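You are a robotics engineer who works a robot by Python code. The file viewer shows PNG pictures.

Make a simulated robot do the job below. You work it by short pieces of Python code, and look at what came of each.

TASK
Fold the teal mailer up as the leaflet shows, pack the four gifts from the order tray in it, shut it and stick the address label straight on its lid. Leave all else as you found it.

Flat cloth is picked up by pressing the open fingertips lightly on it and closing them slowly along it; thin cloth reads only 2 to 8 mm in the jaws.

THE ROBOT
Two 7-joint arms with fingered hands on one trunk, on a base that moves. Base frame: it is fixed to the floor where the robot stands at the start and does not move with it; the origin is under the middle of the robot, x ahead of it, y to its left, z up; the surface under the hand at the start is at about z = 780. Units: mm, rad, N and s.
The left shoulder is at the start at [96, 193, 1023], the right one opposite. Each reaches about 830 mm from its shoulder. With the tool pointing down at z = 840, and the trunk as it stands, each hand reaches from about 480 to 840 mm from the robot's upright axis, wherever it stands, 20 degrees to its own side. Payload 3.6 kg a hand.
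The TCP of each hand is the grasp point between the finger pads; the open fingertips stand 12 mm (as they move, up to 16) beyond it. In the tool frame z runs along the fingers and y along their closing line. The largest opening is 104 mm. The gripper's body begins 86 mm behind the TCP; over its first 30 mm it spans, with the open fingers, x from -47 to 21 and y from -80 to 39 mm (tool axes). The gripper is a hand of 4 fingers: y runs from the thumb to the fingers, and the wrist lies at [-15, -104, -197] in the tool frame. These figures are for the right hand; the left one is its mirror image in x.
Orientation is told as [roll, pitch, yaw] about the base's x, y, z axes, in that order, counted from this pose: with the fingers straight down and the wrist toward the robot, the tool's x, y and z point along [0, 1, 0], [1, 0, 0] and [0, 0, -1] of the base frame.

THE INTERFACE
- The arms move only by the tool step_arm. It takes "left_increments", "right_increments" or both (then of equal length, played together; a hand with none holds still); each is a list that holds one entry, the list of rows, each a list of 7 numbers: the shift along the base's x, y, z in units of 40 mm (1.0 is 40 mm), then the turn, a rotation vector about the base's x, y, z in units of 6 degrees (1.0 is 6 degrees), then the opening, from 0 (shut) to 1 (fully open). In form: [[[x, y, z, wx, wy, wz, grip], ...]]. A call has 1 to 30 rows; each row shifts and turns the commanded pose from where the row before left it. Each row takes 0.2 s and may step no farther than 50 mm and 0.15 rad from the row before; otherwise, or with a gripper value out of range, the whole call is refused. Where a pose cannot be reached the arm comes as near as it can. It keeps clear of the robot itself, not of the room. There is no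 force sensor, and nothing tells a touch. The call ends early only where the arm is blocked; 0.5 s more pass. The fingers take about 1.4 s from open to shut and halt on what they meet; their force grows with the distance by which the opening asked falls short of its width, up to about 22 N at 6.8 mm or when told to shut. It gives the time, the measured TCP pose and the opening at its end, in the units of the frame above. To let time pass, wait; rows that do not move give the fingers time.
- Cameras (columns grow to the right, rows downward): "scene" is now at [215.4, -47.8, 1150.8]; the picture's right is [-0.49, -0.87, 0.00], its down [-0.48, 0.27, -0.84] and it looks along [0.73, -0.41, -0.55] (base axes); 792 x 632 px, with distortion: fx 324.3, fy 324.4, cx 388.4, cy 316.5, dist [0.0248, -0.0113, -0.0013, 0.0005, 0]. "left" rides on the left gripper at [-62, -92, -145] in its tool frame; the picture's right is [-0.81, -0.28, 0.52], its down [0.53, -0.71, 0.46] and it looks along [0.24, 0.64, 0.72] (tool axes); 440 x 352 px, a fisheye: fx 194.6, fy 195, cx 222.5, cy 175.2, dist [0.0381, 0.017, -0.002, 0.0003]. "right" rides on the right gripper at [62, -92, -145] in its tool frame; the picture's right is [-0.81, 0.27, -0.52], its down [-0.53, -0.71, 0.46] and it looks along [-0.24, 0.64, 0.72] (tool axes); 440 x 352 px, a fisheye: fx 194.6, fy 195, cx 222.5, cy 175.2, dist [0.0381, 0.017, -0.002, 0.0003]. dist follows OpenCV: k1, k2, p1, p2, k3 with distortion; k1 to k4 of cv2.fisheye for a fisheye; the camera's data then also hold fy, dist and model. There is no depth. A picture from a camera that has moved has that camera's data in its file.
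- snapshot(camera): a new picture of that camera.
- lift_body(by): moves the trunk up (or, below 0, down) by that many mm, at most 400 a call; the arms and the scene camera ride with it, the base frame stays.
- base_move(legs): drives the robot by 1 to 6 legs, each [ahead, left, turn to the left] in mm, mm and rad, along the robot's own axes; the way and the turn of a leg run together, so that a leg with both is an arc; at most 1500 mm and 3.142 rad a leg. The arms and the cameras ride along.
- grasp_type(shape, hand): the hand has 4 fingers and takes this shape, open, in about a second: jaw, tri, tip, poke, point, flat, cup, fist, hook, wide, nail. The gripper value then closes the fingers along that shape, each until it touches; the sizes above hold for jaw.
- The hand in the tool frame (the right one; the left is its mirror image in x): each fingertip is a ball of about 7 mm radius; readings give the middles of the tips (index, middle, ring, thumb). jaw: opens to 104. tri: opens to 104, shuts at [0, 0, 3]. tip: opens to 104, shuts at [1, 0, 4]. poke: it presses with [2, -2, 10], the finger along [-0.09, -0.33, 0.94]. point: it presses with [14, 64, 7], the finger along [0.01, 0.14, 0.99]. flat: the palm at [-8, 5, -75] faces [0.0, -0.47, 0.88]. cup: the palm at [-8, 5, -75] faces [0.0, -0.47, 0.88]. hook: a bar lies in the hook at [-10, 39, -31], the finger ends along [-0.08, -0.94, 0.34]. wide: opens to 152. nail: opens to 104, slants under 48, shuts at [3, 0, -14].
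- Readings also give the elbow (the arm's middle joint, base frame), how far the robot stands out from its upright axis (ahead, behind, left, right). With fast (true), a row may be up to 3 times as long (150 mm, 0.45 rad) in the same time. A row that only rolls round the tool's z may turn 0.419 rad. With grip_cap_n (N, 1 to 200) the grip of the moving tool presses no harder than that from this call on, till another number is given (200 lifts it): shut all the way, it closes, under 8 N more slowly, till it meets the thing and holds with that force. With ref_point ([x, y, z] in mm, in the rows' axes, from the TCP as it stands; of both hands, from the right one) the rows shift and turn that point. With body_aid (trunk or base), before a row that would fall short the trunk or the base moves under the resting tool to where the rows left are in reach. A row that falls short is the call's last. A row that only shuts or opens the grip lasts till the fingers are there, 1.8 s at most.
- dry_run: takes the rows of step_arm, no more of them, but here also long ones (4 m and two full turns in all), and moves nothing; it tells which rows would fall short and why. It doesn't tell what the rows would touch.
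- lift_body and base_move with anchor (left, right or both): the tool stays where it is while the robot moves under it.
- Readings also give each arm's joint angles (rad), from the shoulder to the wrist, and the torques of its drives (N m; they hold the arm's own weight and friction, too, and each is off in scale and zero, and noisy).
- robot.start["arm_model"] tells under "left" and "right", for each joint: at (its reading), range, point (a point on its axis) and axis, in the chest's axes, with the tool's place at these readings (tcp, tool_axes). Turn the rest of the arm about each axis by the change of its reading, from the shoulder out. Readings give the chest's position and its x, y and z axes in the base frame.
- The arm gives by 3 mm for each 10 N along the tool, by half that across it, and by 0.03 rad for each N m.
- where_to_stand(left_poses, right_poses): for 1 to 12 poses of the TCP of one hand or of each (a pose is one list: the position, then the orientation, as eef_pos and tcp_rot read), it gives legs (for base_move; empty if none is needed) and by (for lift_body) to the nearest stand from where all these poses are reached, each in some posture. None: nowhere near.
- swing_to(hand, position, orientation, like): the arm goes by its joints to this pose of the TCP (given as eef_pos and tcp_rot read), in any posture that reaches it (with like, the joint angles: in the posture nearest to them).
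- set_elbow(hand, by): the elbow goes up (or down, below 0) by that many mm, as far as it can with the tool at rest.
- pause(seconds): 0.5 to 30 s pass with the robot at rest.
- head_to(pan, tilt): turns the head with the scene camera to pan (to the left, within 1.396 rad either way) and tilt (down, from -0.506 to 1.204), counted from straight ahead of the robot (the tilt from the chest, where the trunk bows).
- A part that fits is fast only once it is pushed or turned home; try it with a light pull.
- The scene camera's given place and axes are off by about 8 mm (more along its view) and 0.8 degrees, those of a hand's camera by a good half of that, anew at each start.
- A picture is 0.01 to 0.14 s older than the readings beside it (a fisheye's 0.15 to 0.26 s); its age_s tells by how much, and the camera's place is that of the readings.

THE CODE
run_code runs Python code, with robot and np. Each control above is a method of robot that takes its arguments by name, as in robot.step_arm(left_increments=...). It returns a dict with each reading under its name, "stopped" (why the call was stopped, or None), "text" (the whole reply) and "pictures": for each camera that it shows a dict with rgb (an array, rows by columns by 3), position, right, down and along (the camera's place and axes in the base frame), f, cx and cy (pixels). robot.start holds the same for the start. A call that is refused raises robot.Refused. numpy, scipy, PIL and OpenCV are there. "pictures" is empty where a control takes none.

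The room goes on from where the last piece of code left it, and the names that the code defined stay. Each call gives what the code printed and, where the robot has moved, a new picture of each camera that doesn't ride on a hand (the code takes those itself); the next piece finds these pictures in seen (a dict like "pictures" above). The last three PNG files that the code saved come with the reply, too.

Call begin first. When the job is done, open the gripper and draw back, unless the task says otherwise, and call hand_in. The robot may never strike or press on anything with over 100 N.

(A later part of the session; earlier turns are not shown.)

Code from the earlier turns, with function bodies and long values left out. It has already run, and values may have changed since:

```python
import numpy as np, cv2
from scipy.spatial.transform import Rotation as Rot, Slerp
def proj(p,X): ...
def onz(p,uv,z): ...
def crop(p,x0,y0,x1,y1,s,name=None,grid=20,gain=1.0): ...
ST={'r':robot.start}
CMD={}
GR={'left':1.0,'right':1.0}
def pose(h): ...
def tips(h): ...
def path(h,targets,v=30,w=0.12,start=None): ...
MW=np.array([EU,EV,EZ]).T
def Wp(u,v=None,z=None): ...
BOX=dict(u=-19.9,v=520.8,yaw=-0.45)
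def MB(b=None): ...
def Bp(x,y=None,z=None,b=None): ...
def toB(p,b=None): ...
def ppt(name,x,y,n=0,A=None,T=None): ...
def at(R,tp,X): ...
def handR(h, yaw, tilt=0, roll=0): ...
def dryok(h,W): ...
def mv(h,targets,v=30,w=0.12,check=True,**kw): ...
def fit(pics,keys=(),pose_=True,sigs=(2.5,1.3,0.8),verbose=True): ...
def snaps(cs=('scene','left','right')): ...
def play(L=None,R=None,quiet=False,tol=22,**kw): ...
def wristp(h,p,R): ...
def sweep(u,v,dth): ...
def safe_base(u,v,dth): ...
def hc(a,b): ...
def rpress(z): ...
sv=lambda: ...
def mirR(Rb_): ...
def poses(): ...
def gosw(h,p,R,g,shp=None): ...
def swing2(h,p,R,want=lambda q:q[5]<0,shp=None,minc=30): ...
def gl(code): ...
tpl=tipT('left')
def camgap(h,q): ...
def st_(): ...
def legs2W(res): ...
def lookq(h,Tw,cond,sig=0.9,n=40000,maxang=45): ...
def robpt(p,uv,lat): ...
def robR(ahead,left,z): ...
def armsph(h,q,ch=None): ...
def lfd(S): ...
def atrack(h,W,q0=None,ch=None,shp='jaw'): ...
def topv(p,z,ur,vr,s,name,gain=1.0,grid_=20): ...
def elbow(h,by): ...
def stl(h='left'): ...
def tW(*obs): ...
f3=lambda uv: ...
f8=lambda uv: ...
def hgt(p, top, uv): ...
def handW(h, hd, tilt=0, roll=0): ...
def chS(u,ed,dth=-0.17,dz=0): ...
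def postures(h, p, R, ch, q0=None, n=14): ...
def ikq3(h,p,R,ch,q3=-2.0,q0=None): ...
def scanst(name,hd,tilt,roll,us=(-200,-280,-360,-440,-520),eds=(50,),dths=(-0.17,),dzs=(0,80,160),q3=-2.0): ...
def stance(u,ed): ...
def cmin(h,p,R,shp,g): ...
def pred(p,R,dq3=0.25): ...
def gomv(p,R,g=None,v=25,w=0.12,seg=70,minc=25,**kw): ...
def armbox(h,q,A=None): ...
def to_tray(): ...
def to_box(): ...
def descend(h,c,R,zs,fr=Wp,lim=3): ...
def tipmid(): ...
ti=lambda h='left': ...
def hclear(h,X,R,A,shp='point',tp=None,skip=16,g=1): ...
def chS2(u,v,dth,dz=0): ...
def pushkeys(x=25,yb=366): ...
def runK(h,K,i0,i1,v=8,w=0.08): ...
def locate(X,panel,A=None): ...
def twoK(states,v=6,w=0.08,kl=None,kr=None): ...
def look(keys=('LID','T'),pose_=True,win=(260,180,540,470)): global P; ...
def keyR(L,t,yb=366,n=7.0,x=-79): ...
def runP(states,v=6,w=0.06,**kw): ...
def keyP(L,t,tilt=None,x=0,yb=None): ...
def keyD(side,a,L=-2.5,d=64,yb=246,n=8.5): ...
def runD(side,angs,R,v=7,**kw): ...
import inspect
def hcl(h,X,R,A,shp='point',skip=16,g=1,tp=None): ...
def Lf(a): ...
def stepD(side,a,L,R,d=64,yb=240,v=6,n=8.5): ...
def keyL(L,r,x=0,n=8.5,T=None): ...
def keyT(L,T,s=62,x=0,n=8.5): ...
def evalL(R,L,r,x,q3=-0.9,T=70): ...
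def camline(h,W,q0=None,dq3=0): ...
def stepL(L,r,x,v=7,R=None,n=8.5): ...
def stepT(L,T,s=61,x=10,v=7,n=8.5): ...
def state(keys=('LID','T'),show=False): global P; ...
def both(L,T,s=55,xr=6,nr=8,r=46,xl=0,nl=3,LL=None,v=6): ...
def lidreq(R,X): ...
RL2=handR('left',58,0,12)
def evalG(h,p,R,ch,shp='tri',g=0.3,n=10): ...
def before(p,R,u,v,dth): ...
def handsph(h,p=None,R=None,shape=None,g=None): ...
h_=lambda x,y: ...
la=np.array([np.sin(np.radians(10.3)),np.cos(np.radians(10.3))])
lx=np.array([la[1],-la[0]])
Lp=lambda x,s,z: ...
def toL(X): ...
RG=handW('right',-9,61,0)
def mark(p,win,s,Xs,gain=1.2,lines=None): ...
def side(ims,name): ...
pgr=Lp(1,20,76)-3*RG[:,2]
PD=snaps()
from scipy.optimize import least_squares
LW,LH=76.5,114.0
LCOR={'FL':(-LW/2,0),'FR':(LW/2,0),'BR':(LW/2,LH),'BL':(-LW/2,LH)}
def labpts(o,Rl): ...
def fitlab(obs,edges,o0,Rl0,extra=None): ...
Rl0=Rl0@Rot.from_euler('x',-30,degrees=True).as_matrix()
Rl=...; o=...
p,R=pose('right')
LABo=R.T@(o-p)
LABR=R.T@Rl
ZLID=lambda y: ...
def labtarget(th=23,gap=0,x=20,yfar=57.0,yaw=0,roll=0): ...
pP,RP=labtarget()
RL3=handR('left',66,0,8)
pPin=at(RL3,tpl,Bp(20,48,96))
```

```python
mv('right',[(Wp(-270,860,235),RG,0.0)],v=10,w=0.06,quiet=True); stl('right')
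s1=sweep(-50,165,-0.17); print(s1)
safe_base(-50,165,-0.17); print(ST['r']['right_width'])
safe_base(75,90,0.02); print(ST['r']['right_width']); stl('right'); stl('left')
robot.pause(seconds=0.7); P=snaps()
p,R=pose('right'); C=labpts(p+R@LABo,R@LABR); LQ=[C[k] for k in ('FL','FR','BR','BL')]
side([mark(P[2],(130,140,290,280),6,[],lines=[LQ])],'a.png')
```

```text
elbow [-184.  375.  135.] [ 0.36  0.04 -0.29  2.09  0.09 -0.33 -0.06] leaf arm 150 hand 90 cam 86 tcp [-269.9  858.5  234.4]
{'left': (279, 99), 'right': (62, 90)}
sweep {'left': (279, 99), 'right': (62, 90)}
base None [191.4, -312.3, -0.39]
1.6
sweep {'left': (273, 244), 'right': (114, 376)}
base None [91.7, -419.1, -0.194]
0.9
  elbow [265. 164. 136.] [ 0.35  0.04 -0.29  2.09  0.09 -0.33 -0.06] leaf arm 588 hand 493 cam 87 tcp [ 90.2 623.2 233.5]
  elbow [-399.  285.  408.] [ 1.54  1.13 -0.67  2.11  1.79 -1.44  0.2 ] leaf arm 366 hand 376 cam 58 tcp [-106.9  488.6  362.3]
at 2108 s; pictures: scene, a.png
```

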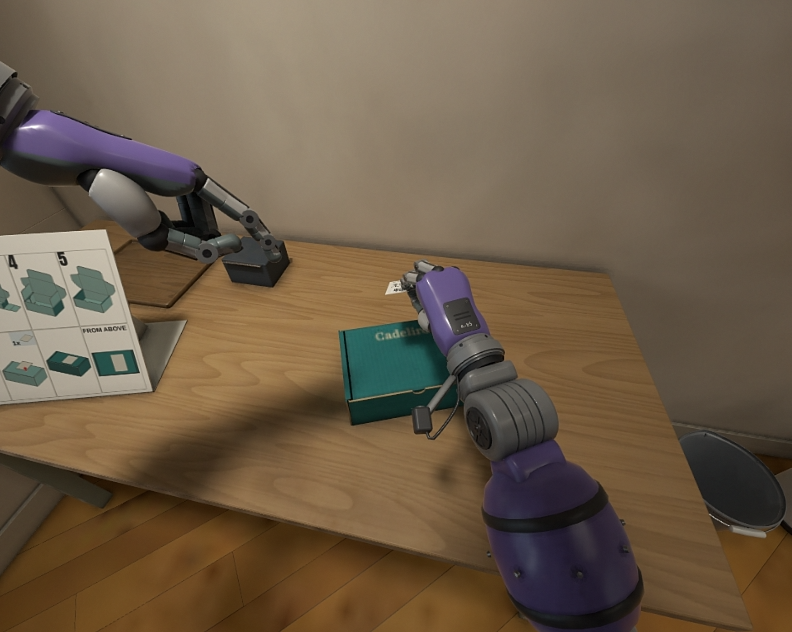

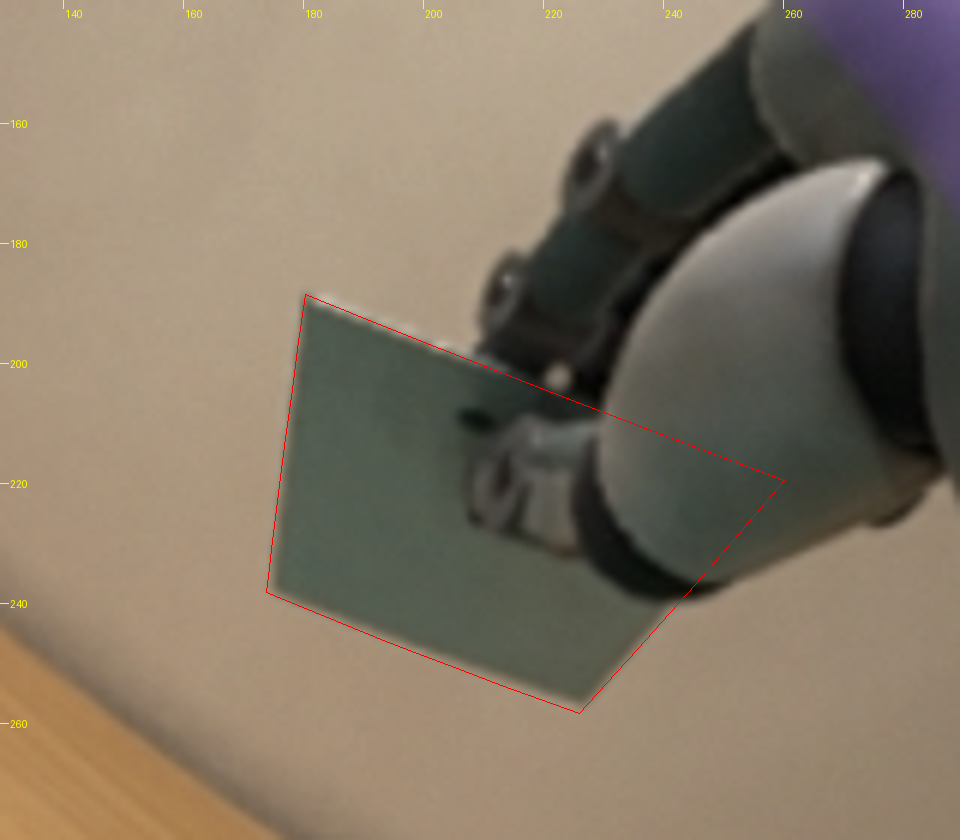

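```python
p1,R1=labtarget(gap=70); p2,R2h=labtarget(gap=25)
W=path('right',[(p1,R1,0.0),(p2,R2h,0.0)],8,0.05); print(len(W),atrack('right',W),dryok('right',W))
play(R=W,quiet=True); stl('right'); print(ST['r']['right_width'])
gomv(at(RL2,tpl,Bp(-150,-20,260)),RL2,1,v=25); gomv(at(RL3,tpl,Bp(-110,75,170)),RL3,1,v=20)
robot.pause(seconds=0.7); P=snaps(); fit(P,('LID',))
def showlab(P,wins=((320,290,500,440),None,None)):
    p,R=pose('right'); C=labpts(p+R@LABo,R@LABR); LQ=[C[k] for k in ('FL','FR','BR','BL')]
    lid=[Bp(ppt('LID',x,y,-1.5)) for x,y in [(-106,160.5),(106,160.5),(106,310.3),(-106,310.3)]]
    mark(P[0],wins[0],8,[],lines=[LQ,lid]).save('a.png')
    ims=[]
    for c in P[1:]:
        uv=np.ravel(proj(c,np.mean(LQ,0))).astype(int); ims.append(mark(c,(uv[0]-88,uv[1]-80,uv[0]+88,uv[1]+80),5,[],lines=[LQ,lid]))
    side(ims,'b.png'); print({k:toB(v).round(1).tolist() for k,v in C.items()})
showlab(P)
```

```text
13 {'err': np.float64(0.0), 'margin': np.float64(0.43), 'arm': np.float64(593.0), 'hand': np.float64(497.0), 'cam': np.float64(88.0), 'q': array([ 0.28,  0.34, -0.41,  1.81,  0.27,  0.33,  0.1 ]), 'elbow': array([358., 143., 147.])} every row is in reach
  elbow [358. 148. 148.] [ 0.29  0.35 -0.41  1.8   0.28  0.34  0.1 ] leaf arm 613 hand 511 cam 90 tcp [114.8 591.9 151.9]
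1.6
  elbow [-388.  282.  362.] [ 1.32  1.08 -0.76  1.99  1.6  -1.24  0.  ] leaf arm 298 hand 299 cam 56 tcp [-110.3  534.8  254.3]
  elbow [-318.  354.  323.] [ 1.38  0.73 -0.91  1.43  1.52 -1.21 -0.45] leaf arm 206 hand 210 cam 38 tcp [-93.5 644.5 167.5]
BOX {'u': 88.2, 'v': 620.2, 'yaw': 10.9} {'LID': 92.5} score 429
{'FL': [-18.2, -46.8, 155.6], 'FR': [58.3, -45.9, 155.4], 'BR': [57.0, 59.1, 111.0], 'BL': [-19.5, 58.2, 111.1]}
at 2118 s; pictures: scene, a.png, b.png
```

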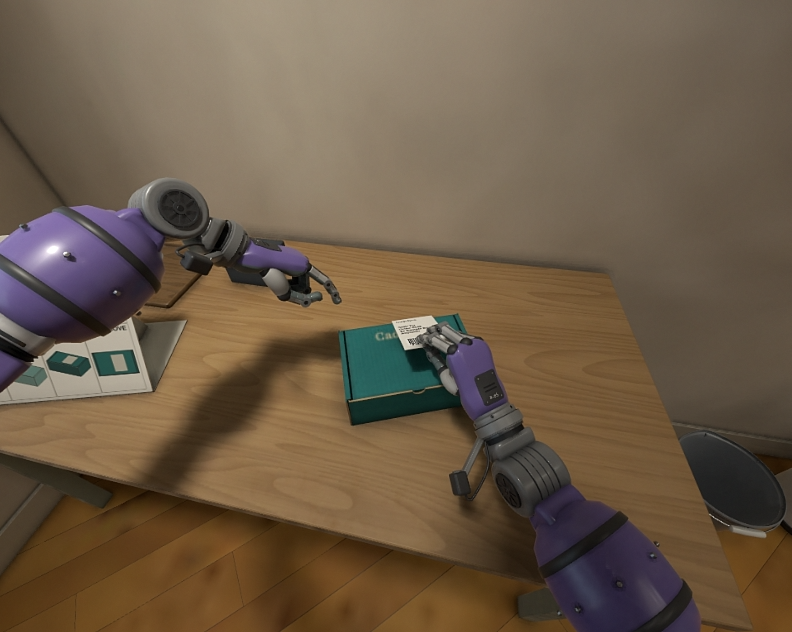

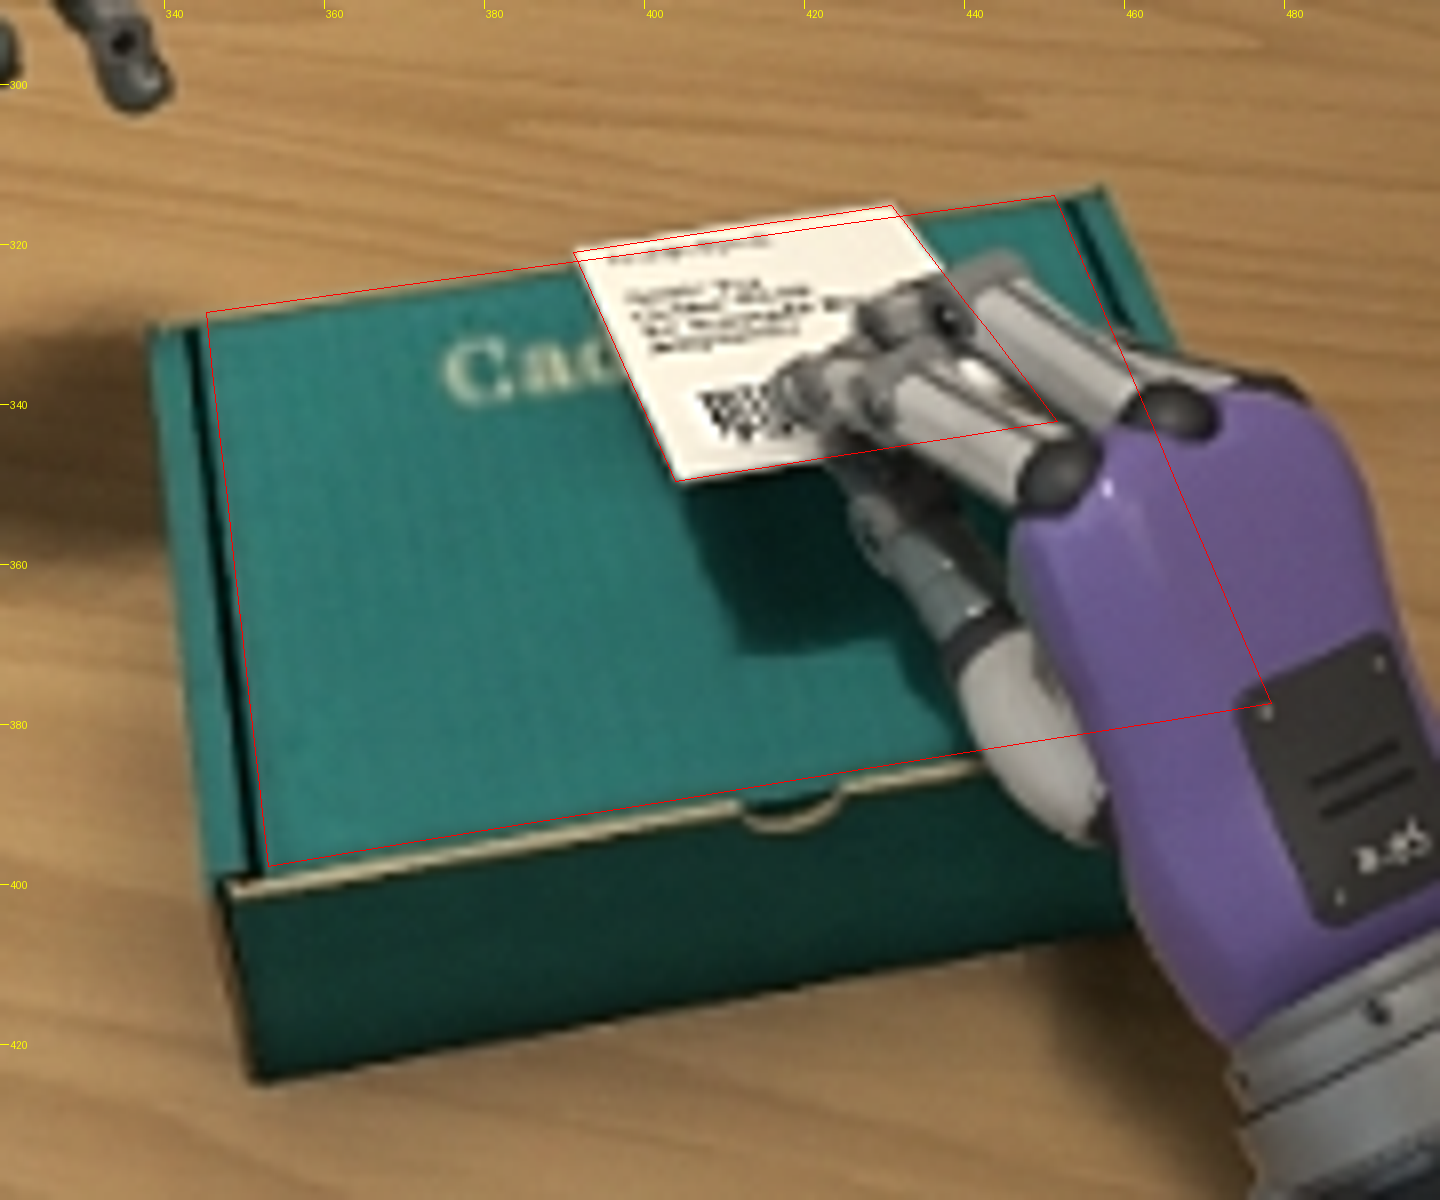

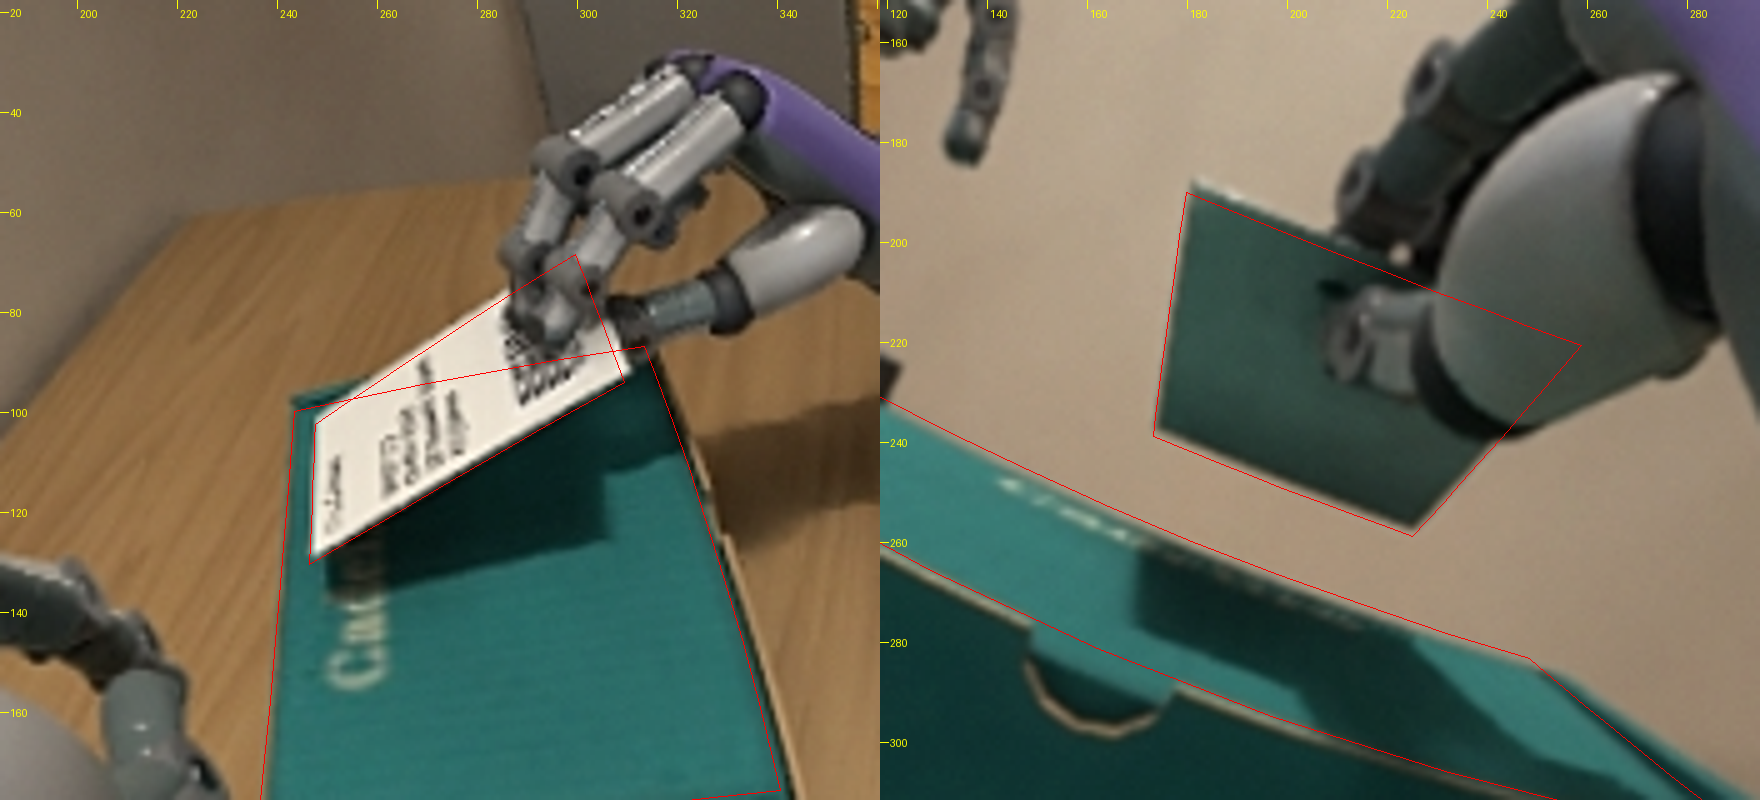

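```python
BOX['yaw']=11.1
p2,R2h=labtarget(gap=4,yfar=56,th=22.5)
mv('right',[(p2,R2h,0.0)],v=5,w=0.05,quiet=True); stl('right')
robot.pause(seconds=0.7); P=snaps(); showlab(P)
```

```text
elbow [356. 147. 143.] [ 0.29  0.33 -0.43  1.72  0.26  0.42  0.09] leaf arm 609 hand 509 cam 90 tcp [115.3 590.7 130.1]
{'FL': [-18.1, -47.2, 133.4], 'FR': [58.4, -47.6, 133.4], 'BR': [58.8, 57.8, 89.8], 'BL': [-17.7, 58.1, 89.8]}
at 2120 s; pictures: scene, a.png, b.png
```

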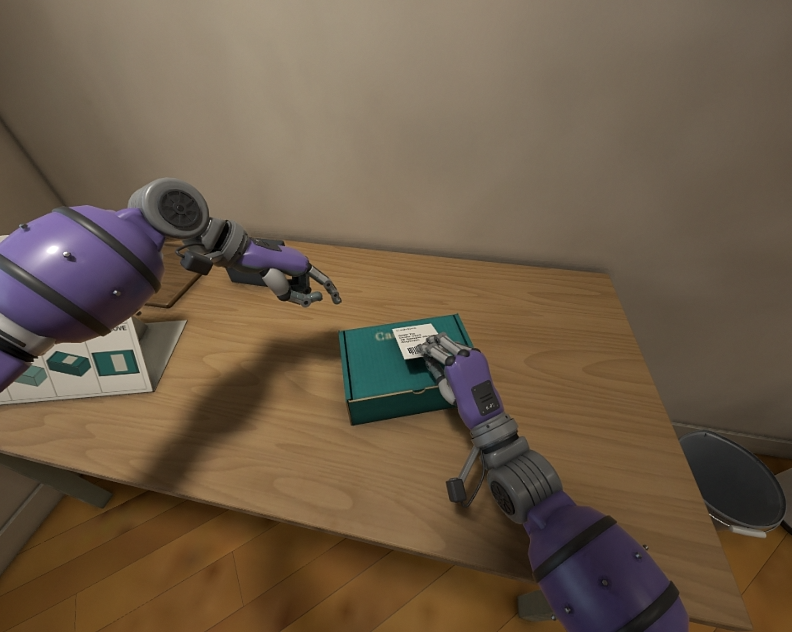

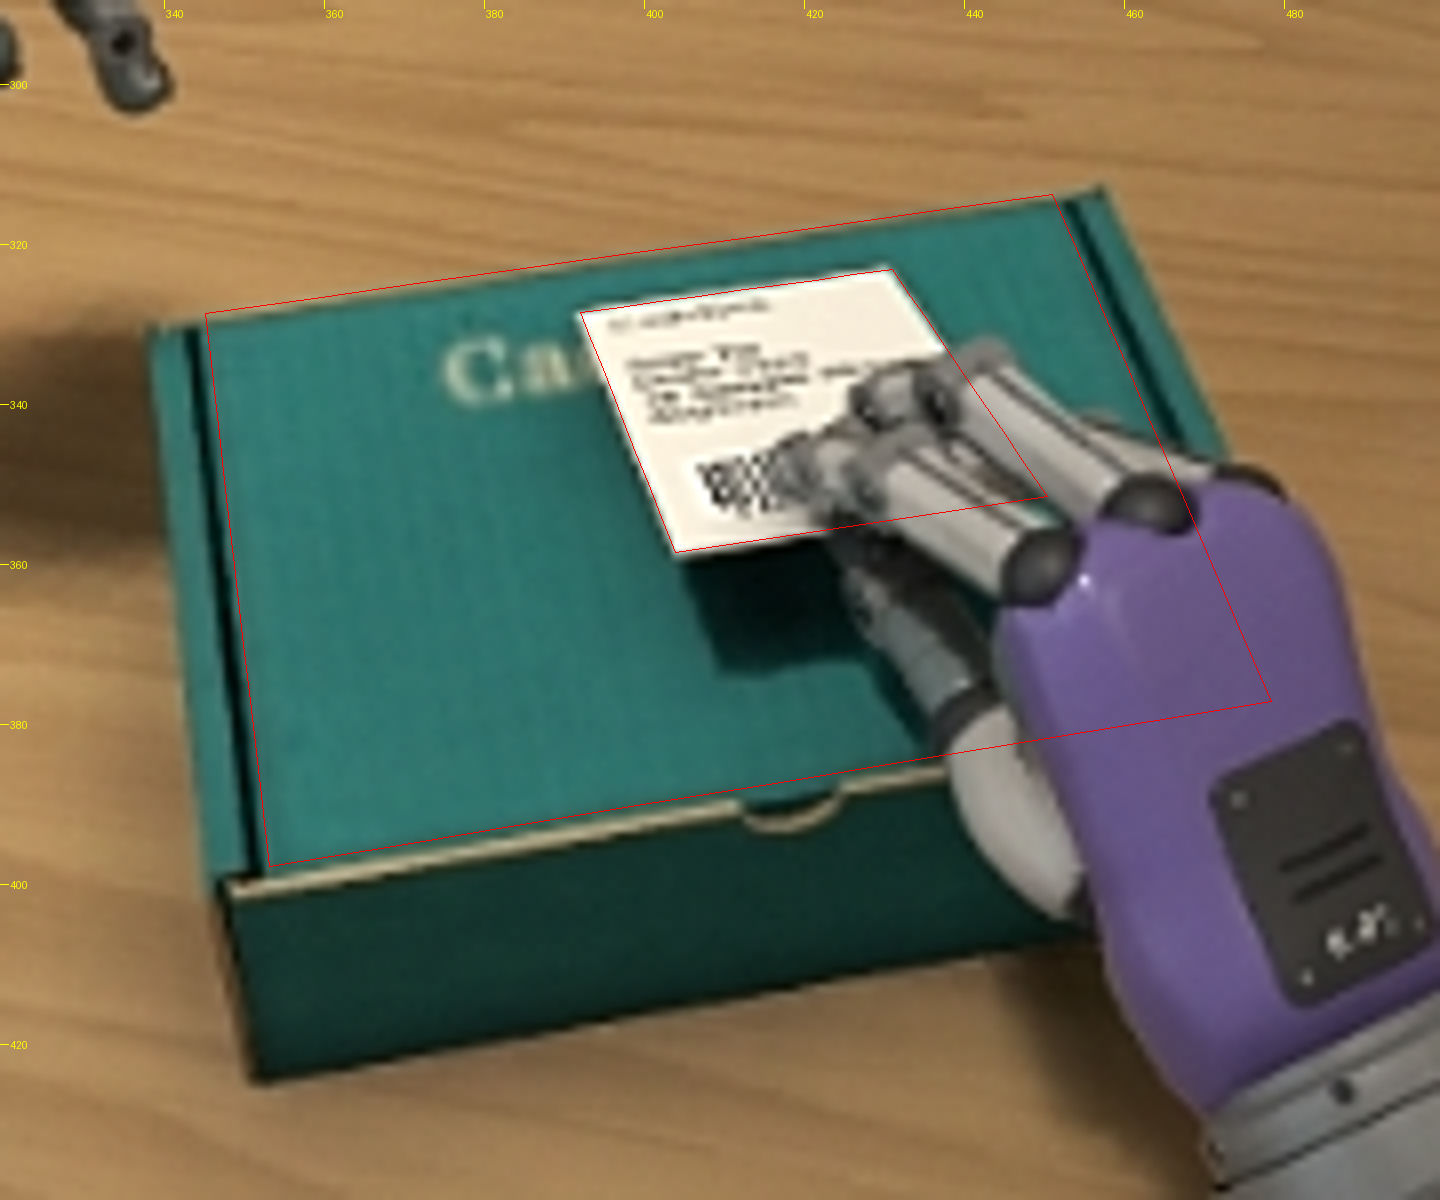

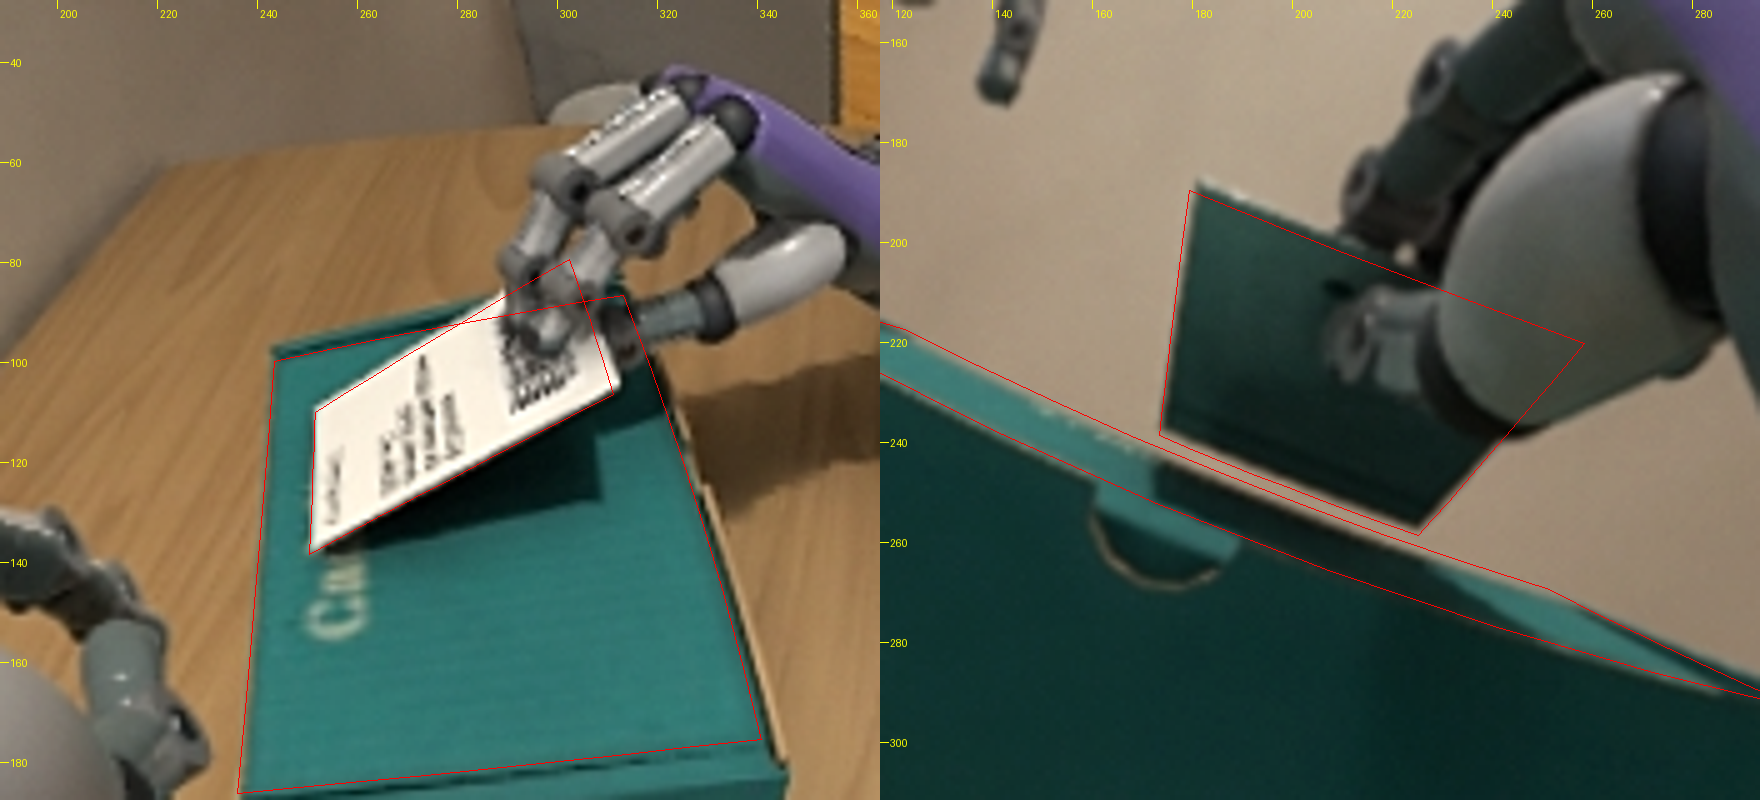

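```python
p2,R2h=labtarget(gap=3,yfar=54.5,th=22.5,yaw=0.5)
mv('right',[(p2,R2h,0.0)],v=4,w=0.05,quiet=True)
p2,R2h=labtarget(gap=-4.5,yfar=54.5,th=22.5,yaw=0.5)
mv('right',[(p2,R2h,0.0)],v=2.5,w=0.05,quiet=True); print(ST['r']['right_width'])
robot.pause(seconds=0.7); P=snaps(); showlab(P)
```

```text
0.0
{'FL': [-16.4, -48.3, 125.1], 'FR': [60.1, -47.8, 125.0], 'BR': [59.4, 57.6, 81.6], 'BL': [-17.1, 57.0, 81.6]}
at 2123 s; pictures: scene, a.png, b.png
```

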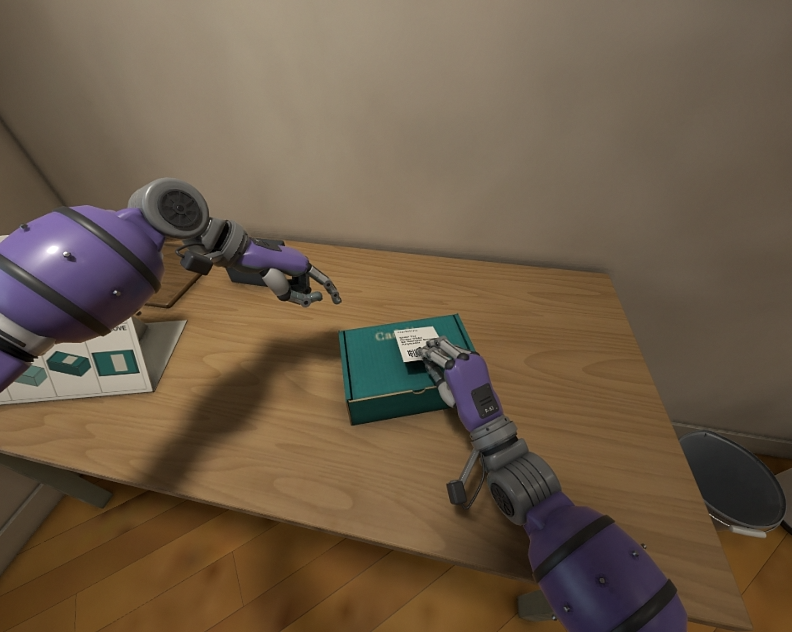

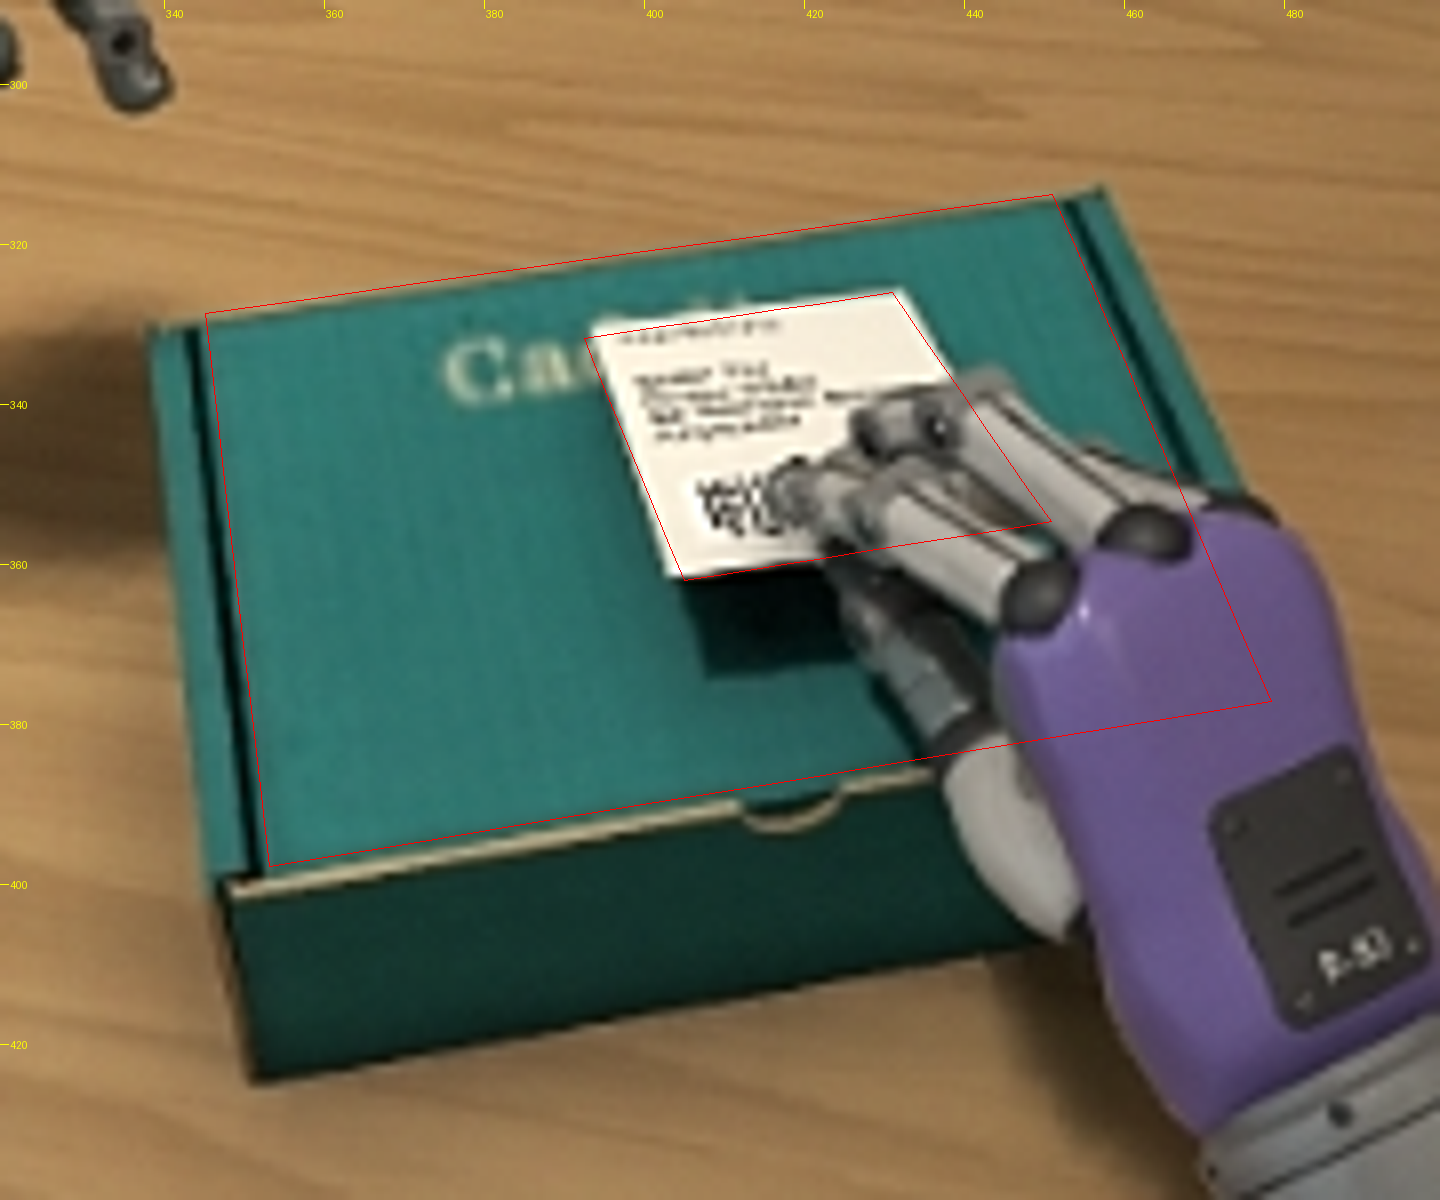

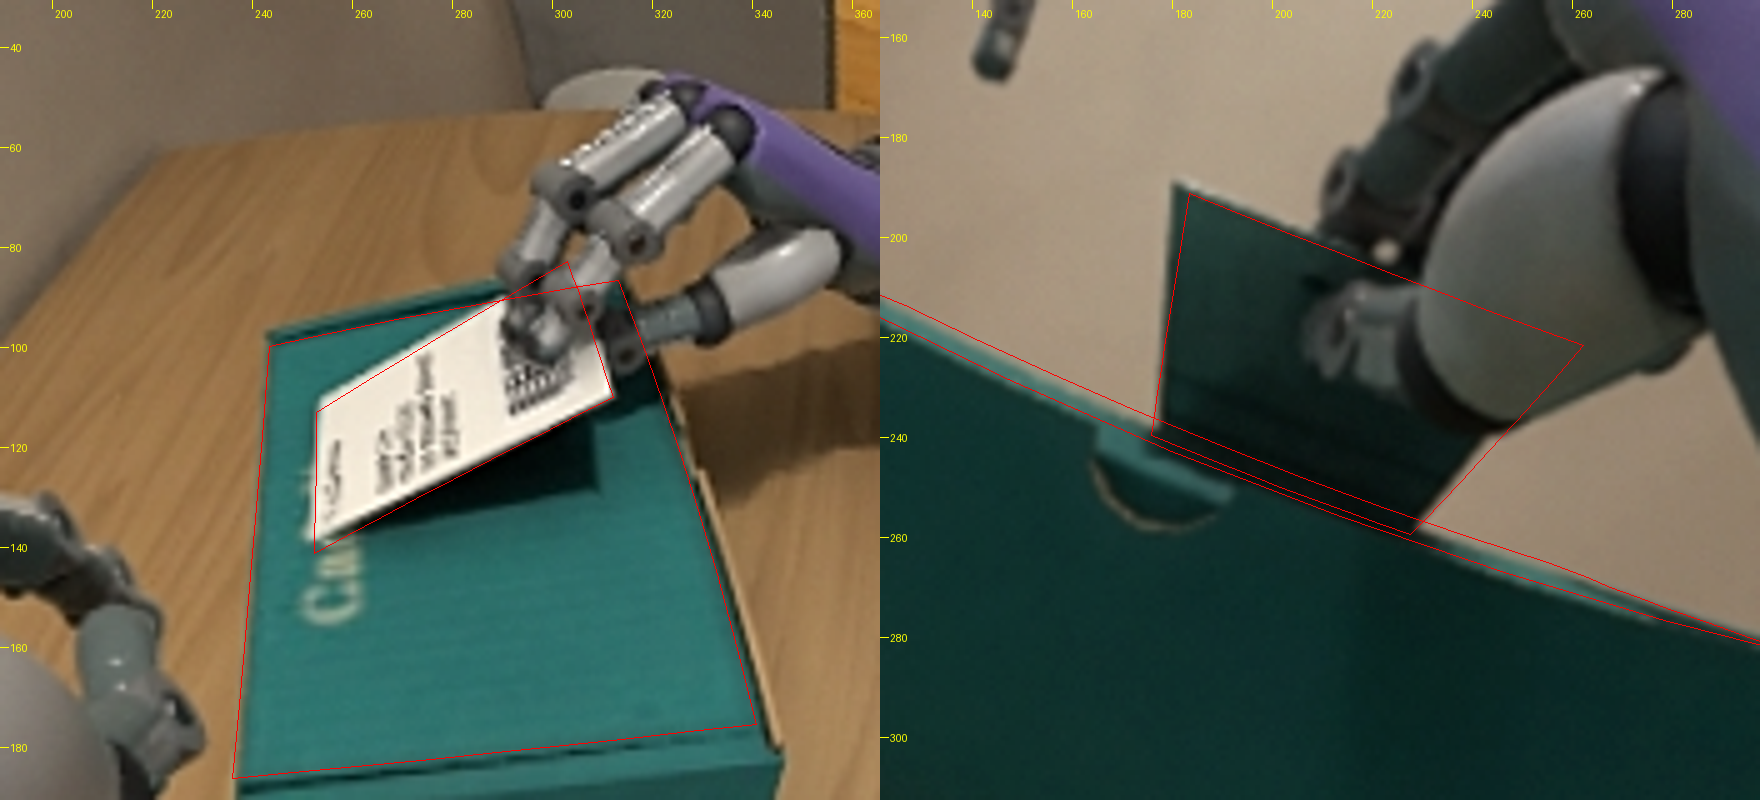

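```python
from scipy.ndimage import map_coordinates, gaussian_filter
def edgepts(p,A_,B_,inside,ts,chan=lambda im:im[...,0]*1.0,rngp=3.5,sign=1,minstep=40):
    im=chan(p['rgb'].astype(float)); out=[]
    ci=np.ravel(proj(p,inside))
    for t in ts:
        u=np.ravel(proj(p,A_+(B_-A_)*t)); d=np.ravel(proj(p,A_+(B_-A_)*(t+0.01)))-u; d/=np.linalg.norm(d); n=np.array([-d[1],d[0]])
        if n@(ci-u)<0: n=-n
        s=np.linspace(-rngp,rngp,57); v=map_coordinates(im,[(u[1]+n[1]*s),(u[0]+n[0]*s)],order=1)*sign
        g=gaussian_filter(np.gradient(v,s),3); j=np.argmax(g)
        if j<4 or j>52 or v[min(j+12,56)]-v[max(j-12,0)]<minstep: continue
        w=np.clip(g-0.5*g[j],0,None); w[np.abs(s-s[j])>1.3]=0; out.append(u+n*(w@s/w.sum()))
    return out
def linefit_onz(p,U,z):
    X=np.array([toB(onz(p,u,Bp(0,0,z)[2])) for u in U])[:,:2] if True else None
    c=X.mean(0); d=np.linalg.svd(X-c)[2][0]; return c,d,np.std((X-c)@[-d[1],d[0]])
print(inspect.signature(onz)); u0=np.ravel(proj(P[0],Bp(10,20,85))); print(toB(onz(P[0],u0,Bp(0,0,85)[2])))
```

```text
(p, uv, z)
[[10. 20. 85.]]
at 2123 s; pictures: none, as the robot has not moved
```

```python
def linefit_onz(p,U,z):
    X=np.array([toB(onz(p,u,Bp(0,0,z)[2])).ravel() for u in U])[:,:2]
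    c=X.mean(0); d=np.linalg.svd(X-c)[2][0]; return c,d,np.std((X-c)@[-d[1],d[0]])
def ang(d,axis):
    a=np.degrees(np.arctan2(d[1],d[0]))-(0 if axis=='x' else 90); return round((a+90)%180-90,2)
def boxedges(p,ts=np.linspace(0.05,0.95,30)):
    ch=lambda im:im[...,1]-im[...,0]; out={}
    for nm,A_,B_,z,ax,tt in [('back',Bp(-110,78,84),Bp(110,78,84),84,'x',ts),('left',Bp(-119.5,-70,86),Bp(-119.5,70,86),86,'y',ts),('right',Bp(119.5,-70,86),Bp(119.5,70,86),86,'y',ts),('frontbot',Bp(-110,-78,0),Bp(110,-78,0),0,'x',ts)]:
        U=edgepts(p,A_,B_,Bp(0,0,60),tt,chan=ch,minstep=30)
        if len(U)>6: c,d,s=linefit_onz(p,U,z); out[nm]=(len(U),c.round(1).tolist(),ang(d,ax),round(s,2))
    return out
def labfit(p,x0,flat=False,edges=None):
    def mk(x):
        th=-2.1 if flat else x[3]
        Rl=MB()@Rot.from_euler('z',x[2],degrees=True).as_matrix()@Rot.from_euler('x',-th,degrees=True).as_matrix(); far=Bp(x[0],x[1],ZLID(x[1])-0.5); return labpts(far-Rl[:,1]*LH,Rl)
    x=np.array(x0,float)
    for it in range(2):
        C=mk(x); cen=np.mean(list(C.values()),0); E=[]
        for k1,k2,t0,t1 in edges or [('BL','BR',.06,.94),('FL','BL',.06,.94),('FL','FR',.06,.94),('FR','BR',.06,.94)]:
            E+=[(k1,k2,u) for u in edgepts(p,C[k1],C[k2],cen,np.linspace(t0,t1,int(24*(t1-t0))+2),minstep=70)]
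        def res(x):
            C=mk(x); r=[]; Uc={k:np.ravel(proj(p,v)) for k,v in C.items()}
            for k1,k2,u in E:
                d=Uc[k2]-Uc[k1]; d=d/np.linalg.norm(d); e=u-Uc[k1]; r.append(d[0]*e[1]-d[1]*e[0])
            return r
        s=least_squares(res,x,loss='soft_l1',f_scale=0.3); x=s.x
    print('n',len(E),'rms',np.std(s.fun).round(2),'x,yfar,yaw,th',x.round(2)); return x,mk(x)
print(boxedges(P[0]))
EDG=[('BL','BR',.06,.94),('FL','BL',.06,.94),('FL','FR',.05,.3),('FR','BR',.72,.96)]
xl_,C=labfit(P[0],[23,57,-2,21],edges=EDG)
```

```text
{'back': (30, [0.0, 78.0], np.float64(0.31), np.float64(0.16)), 'left': (30, [-119.4, -0.0], np.float64(0.46), np.float64(0.13)), 'right': (20, [119.5, 21.7], np.float64(0.44), np.float64(0.15)), 'frontbot': (11, [-56.1, -75.6], np.float64(0.48), np.float64(0.16))}
n 61 rms 0.12 x,yfar,yaw,th [22.92 57.09 -2.12 21.34]
at 2123 s; pictures: none, as the robot has not moved
```

```python
BOX['yaw']+=0.4
def nudge(dyaw=0,dx=0,dy=0,dz=0,piv=(22,57,85),v=2.5):
    p,R=CMD['right']; c=Bp(*piv); Rz=Rot.from_euler('z',dyaw,degrees=True).as_matrix()
    mv('right',[(c+Rz@(p-c)+MB()@[dx,dy,dz],Rz@R,GR['right'])],v=v,w=0.02,quiet=True)
nudge(dyaw=2.5,dx=-2,dz=0.5)
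robot.pause(seconds=0.7); P=snaps(); xl_,C=labfit(P[0],[21,57,-0.5,21.3],edges=EDG); print(boxedges(P[0]),ST['r']['right_width'])
mark(P[0],(320,290,500,440),8,[],lines=[[C[k] for k in ('FL','FR','BR','BL')]]).save('a.png')
```

```text
n 61 rms 0.14 x,yfar,yaw,th [20.61 56.29  0.93 21.79]
{'back': (30, [-0.0, 78.0], np.float64(-0.13), np.float64(0.17)), 'left': (30, [-119.4, -0.0], np.float64(0.04), np.float64(0.09)), 'right': (18, [119.6, 26.1], np.float64(0.09), np.float64(0.11)), 'frontbot': (12, [-47.2, -75.2], np.float64(0.13), np.float64(0.16))} 0.0
at 2124 s; pictures: scene, a.png
```

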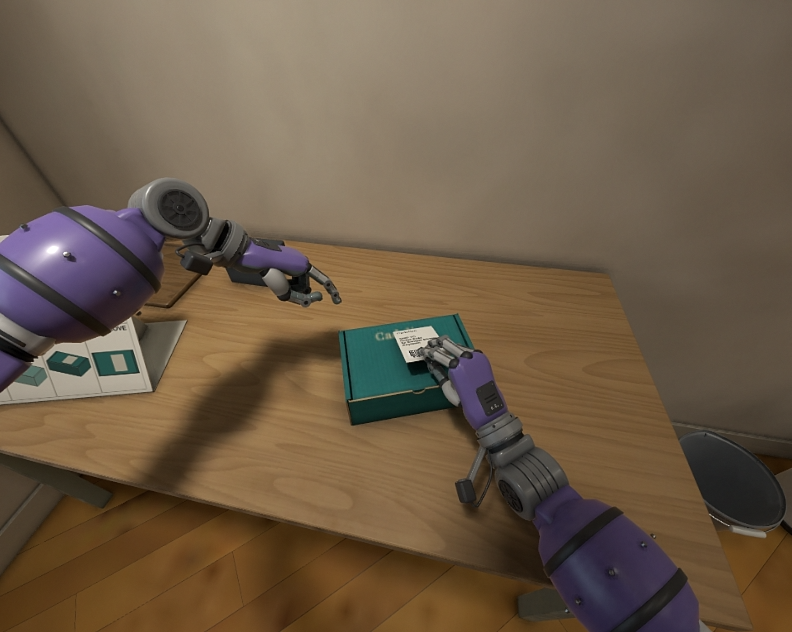

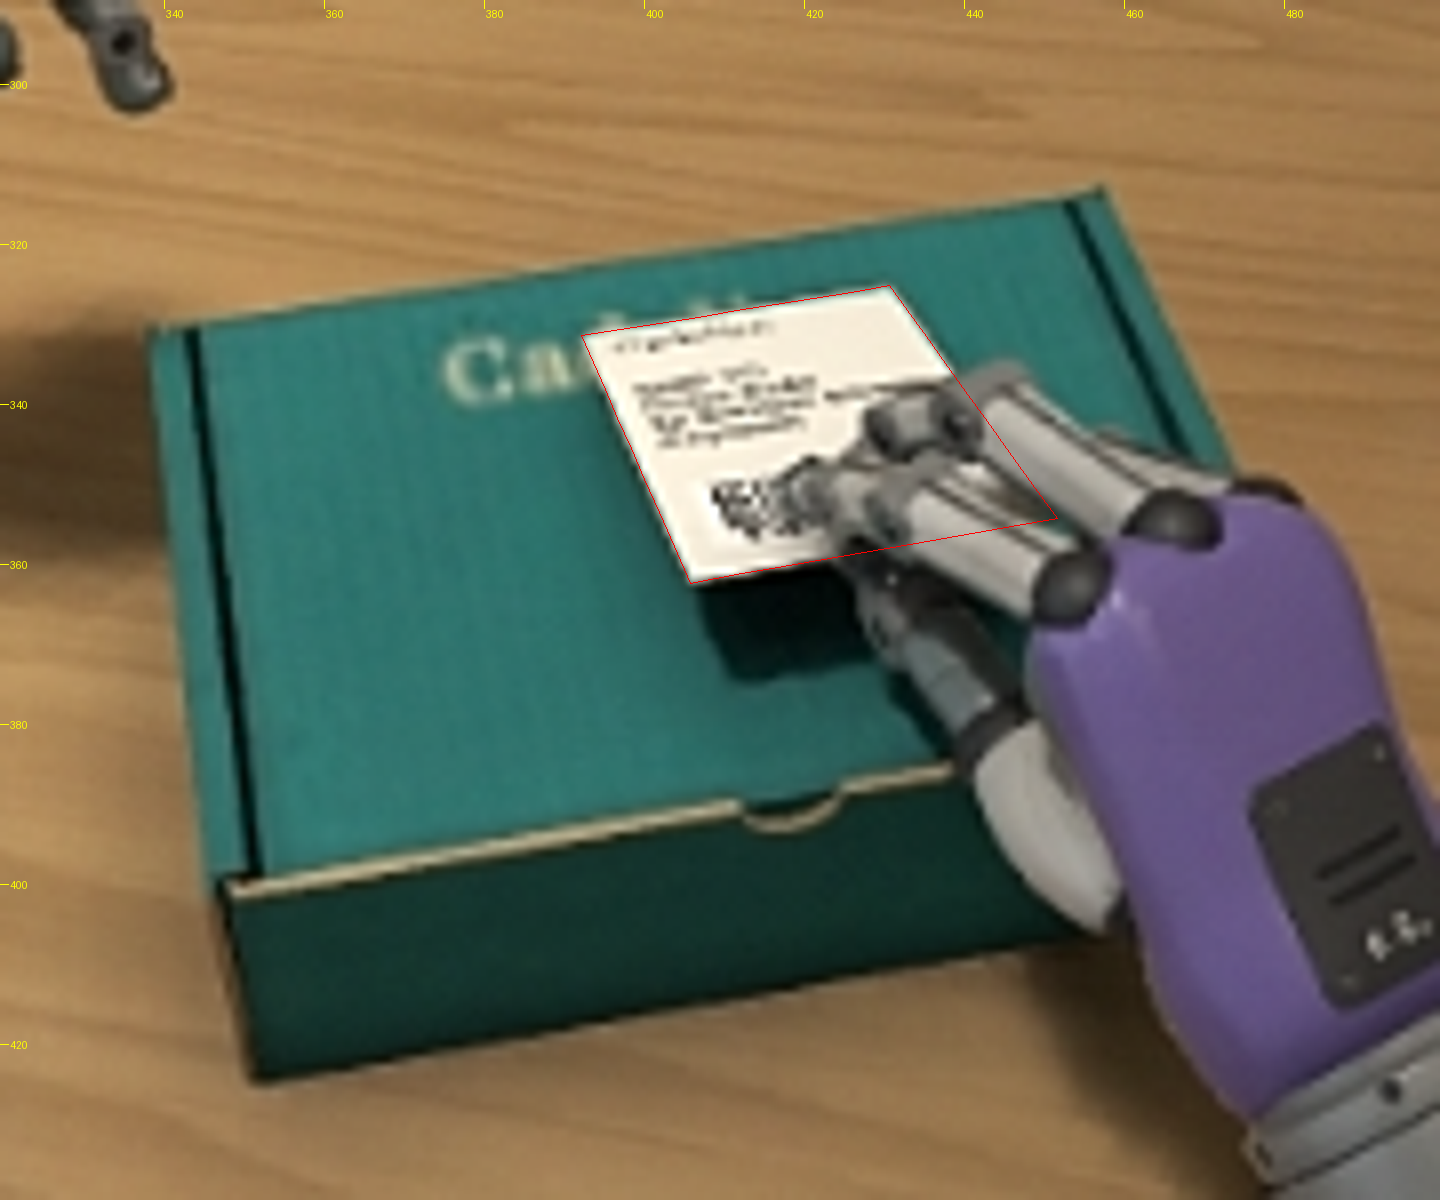

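```python
nudge(dyaw=-0.7,piv=(20.6,56.3,85))
Wl=path('left',[(at(RL3,tpl,Bp(-20,70,135)),RL3,1),(at(RL3,tpl,Bp(20.5,53,106)),RL3,1)],12,0.1)
print(camline('left',Wl)[0],min(hc(handsph('left',p,R,'point',1),handsph('right')) for p,R,g in Wl),dryok('left',Wl))
play(L=Wl,quiet=True); print(ti('left'),toB(tips('left')[3]).round())
robot.pause(seconds=0.7); P=snaps()
xl_,C=labfit(P[0],[21,56.5,0.3,21.5],edges=[('BL','BR',.7,.94),('FL','BL',.06,.7),('FL','FR',.05,.3),('FR','BR',.72,.96)])
LQ=[C[k] for k in ('FL','FR','BR','BL')]
mark(P[0],(320,280,500,430),8,[tips('left')[0]],lines=[LQ]).save('a.png')
side([mark(P[1],(150,100,330,260),5,[tips('left')[0]],lines=[LQ]),mark(P[2],(110,140,290,300),5,[tips('left')[0]],lines=[LQ])],'b.png')
```

```text
[(39, 0.81), (40, 0.82), (42, 0.84), (43, 0.85), (44, 0.86), (45, 0.87), (46, 0.88), (47, 0.9), (48, 0.91), (49, 0.92), (50, 0.91), (52, 0.89), (53, 0.88), (54, 0.86)] 61.11573313930772 every row is in reach
[ 19.1  51.2 105.5] [ -9.  39. 132.]
n 39 rms 0.18 x,yfar,yaw,th [21.93 58.91 -0.58 20.03]
at 2129 s; pictures: scene, a.png, b.png
```

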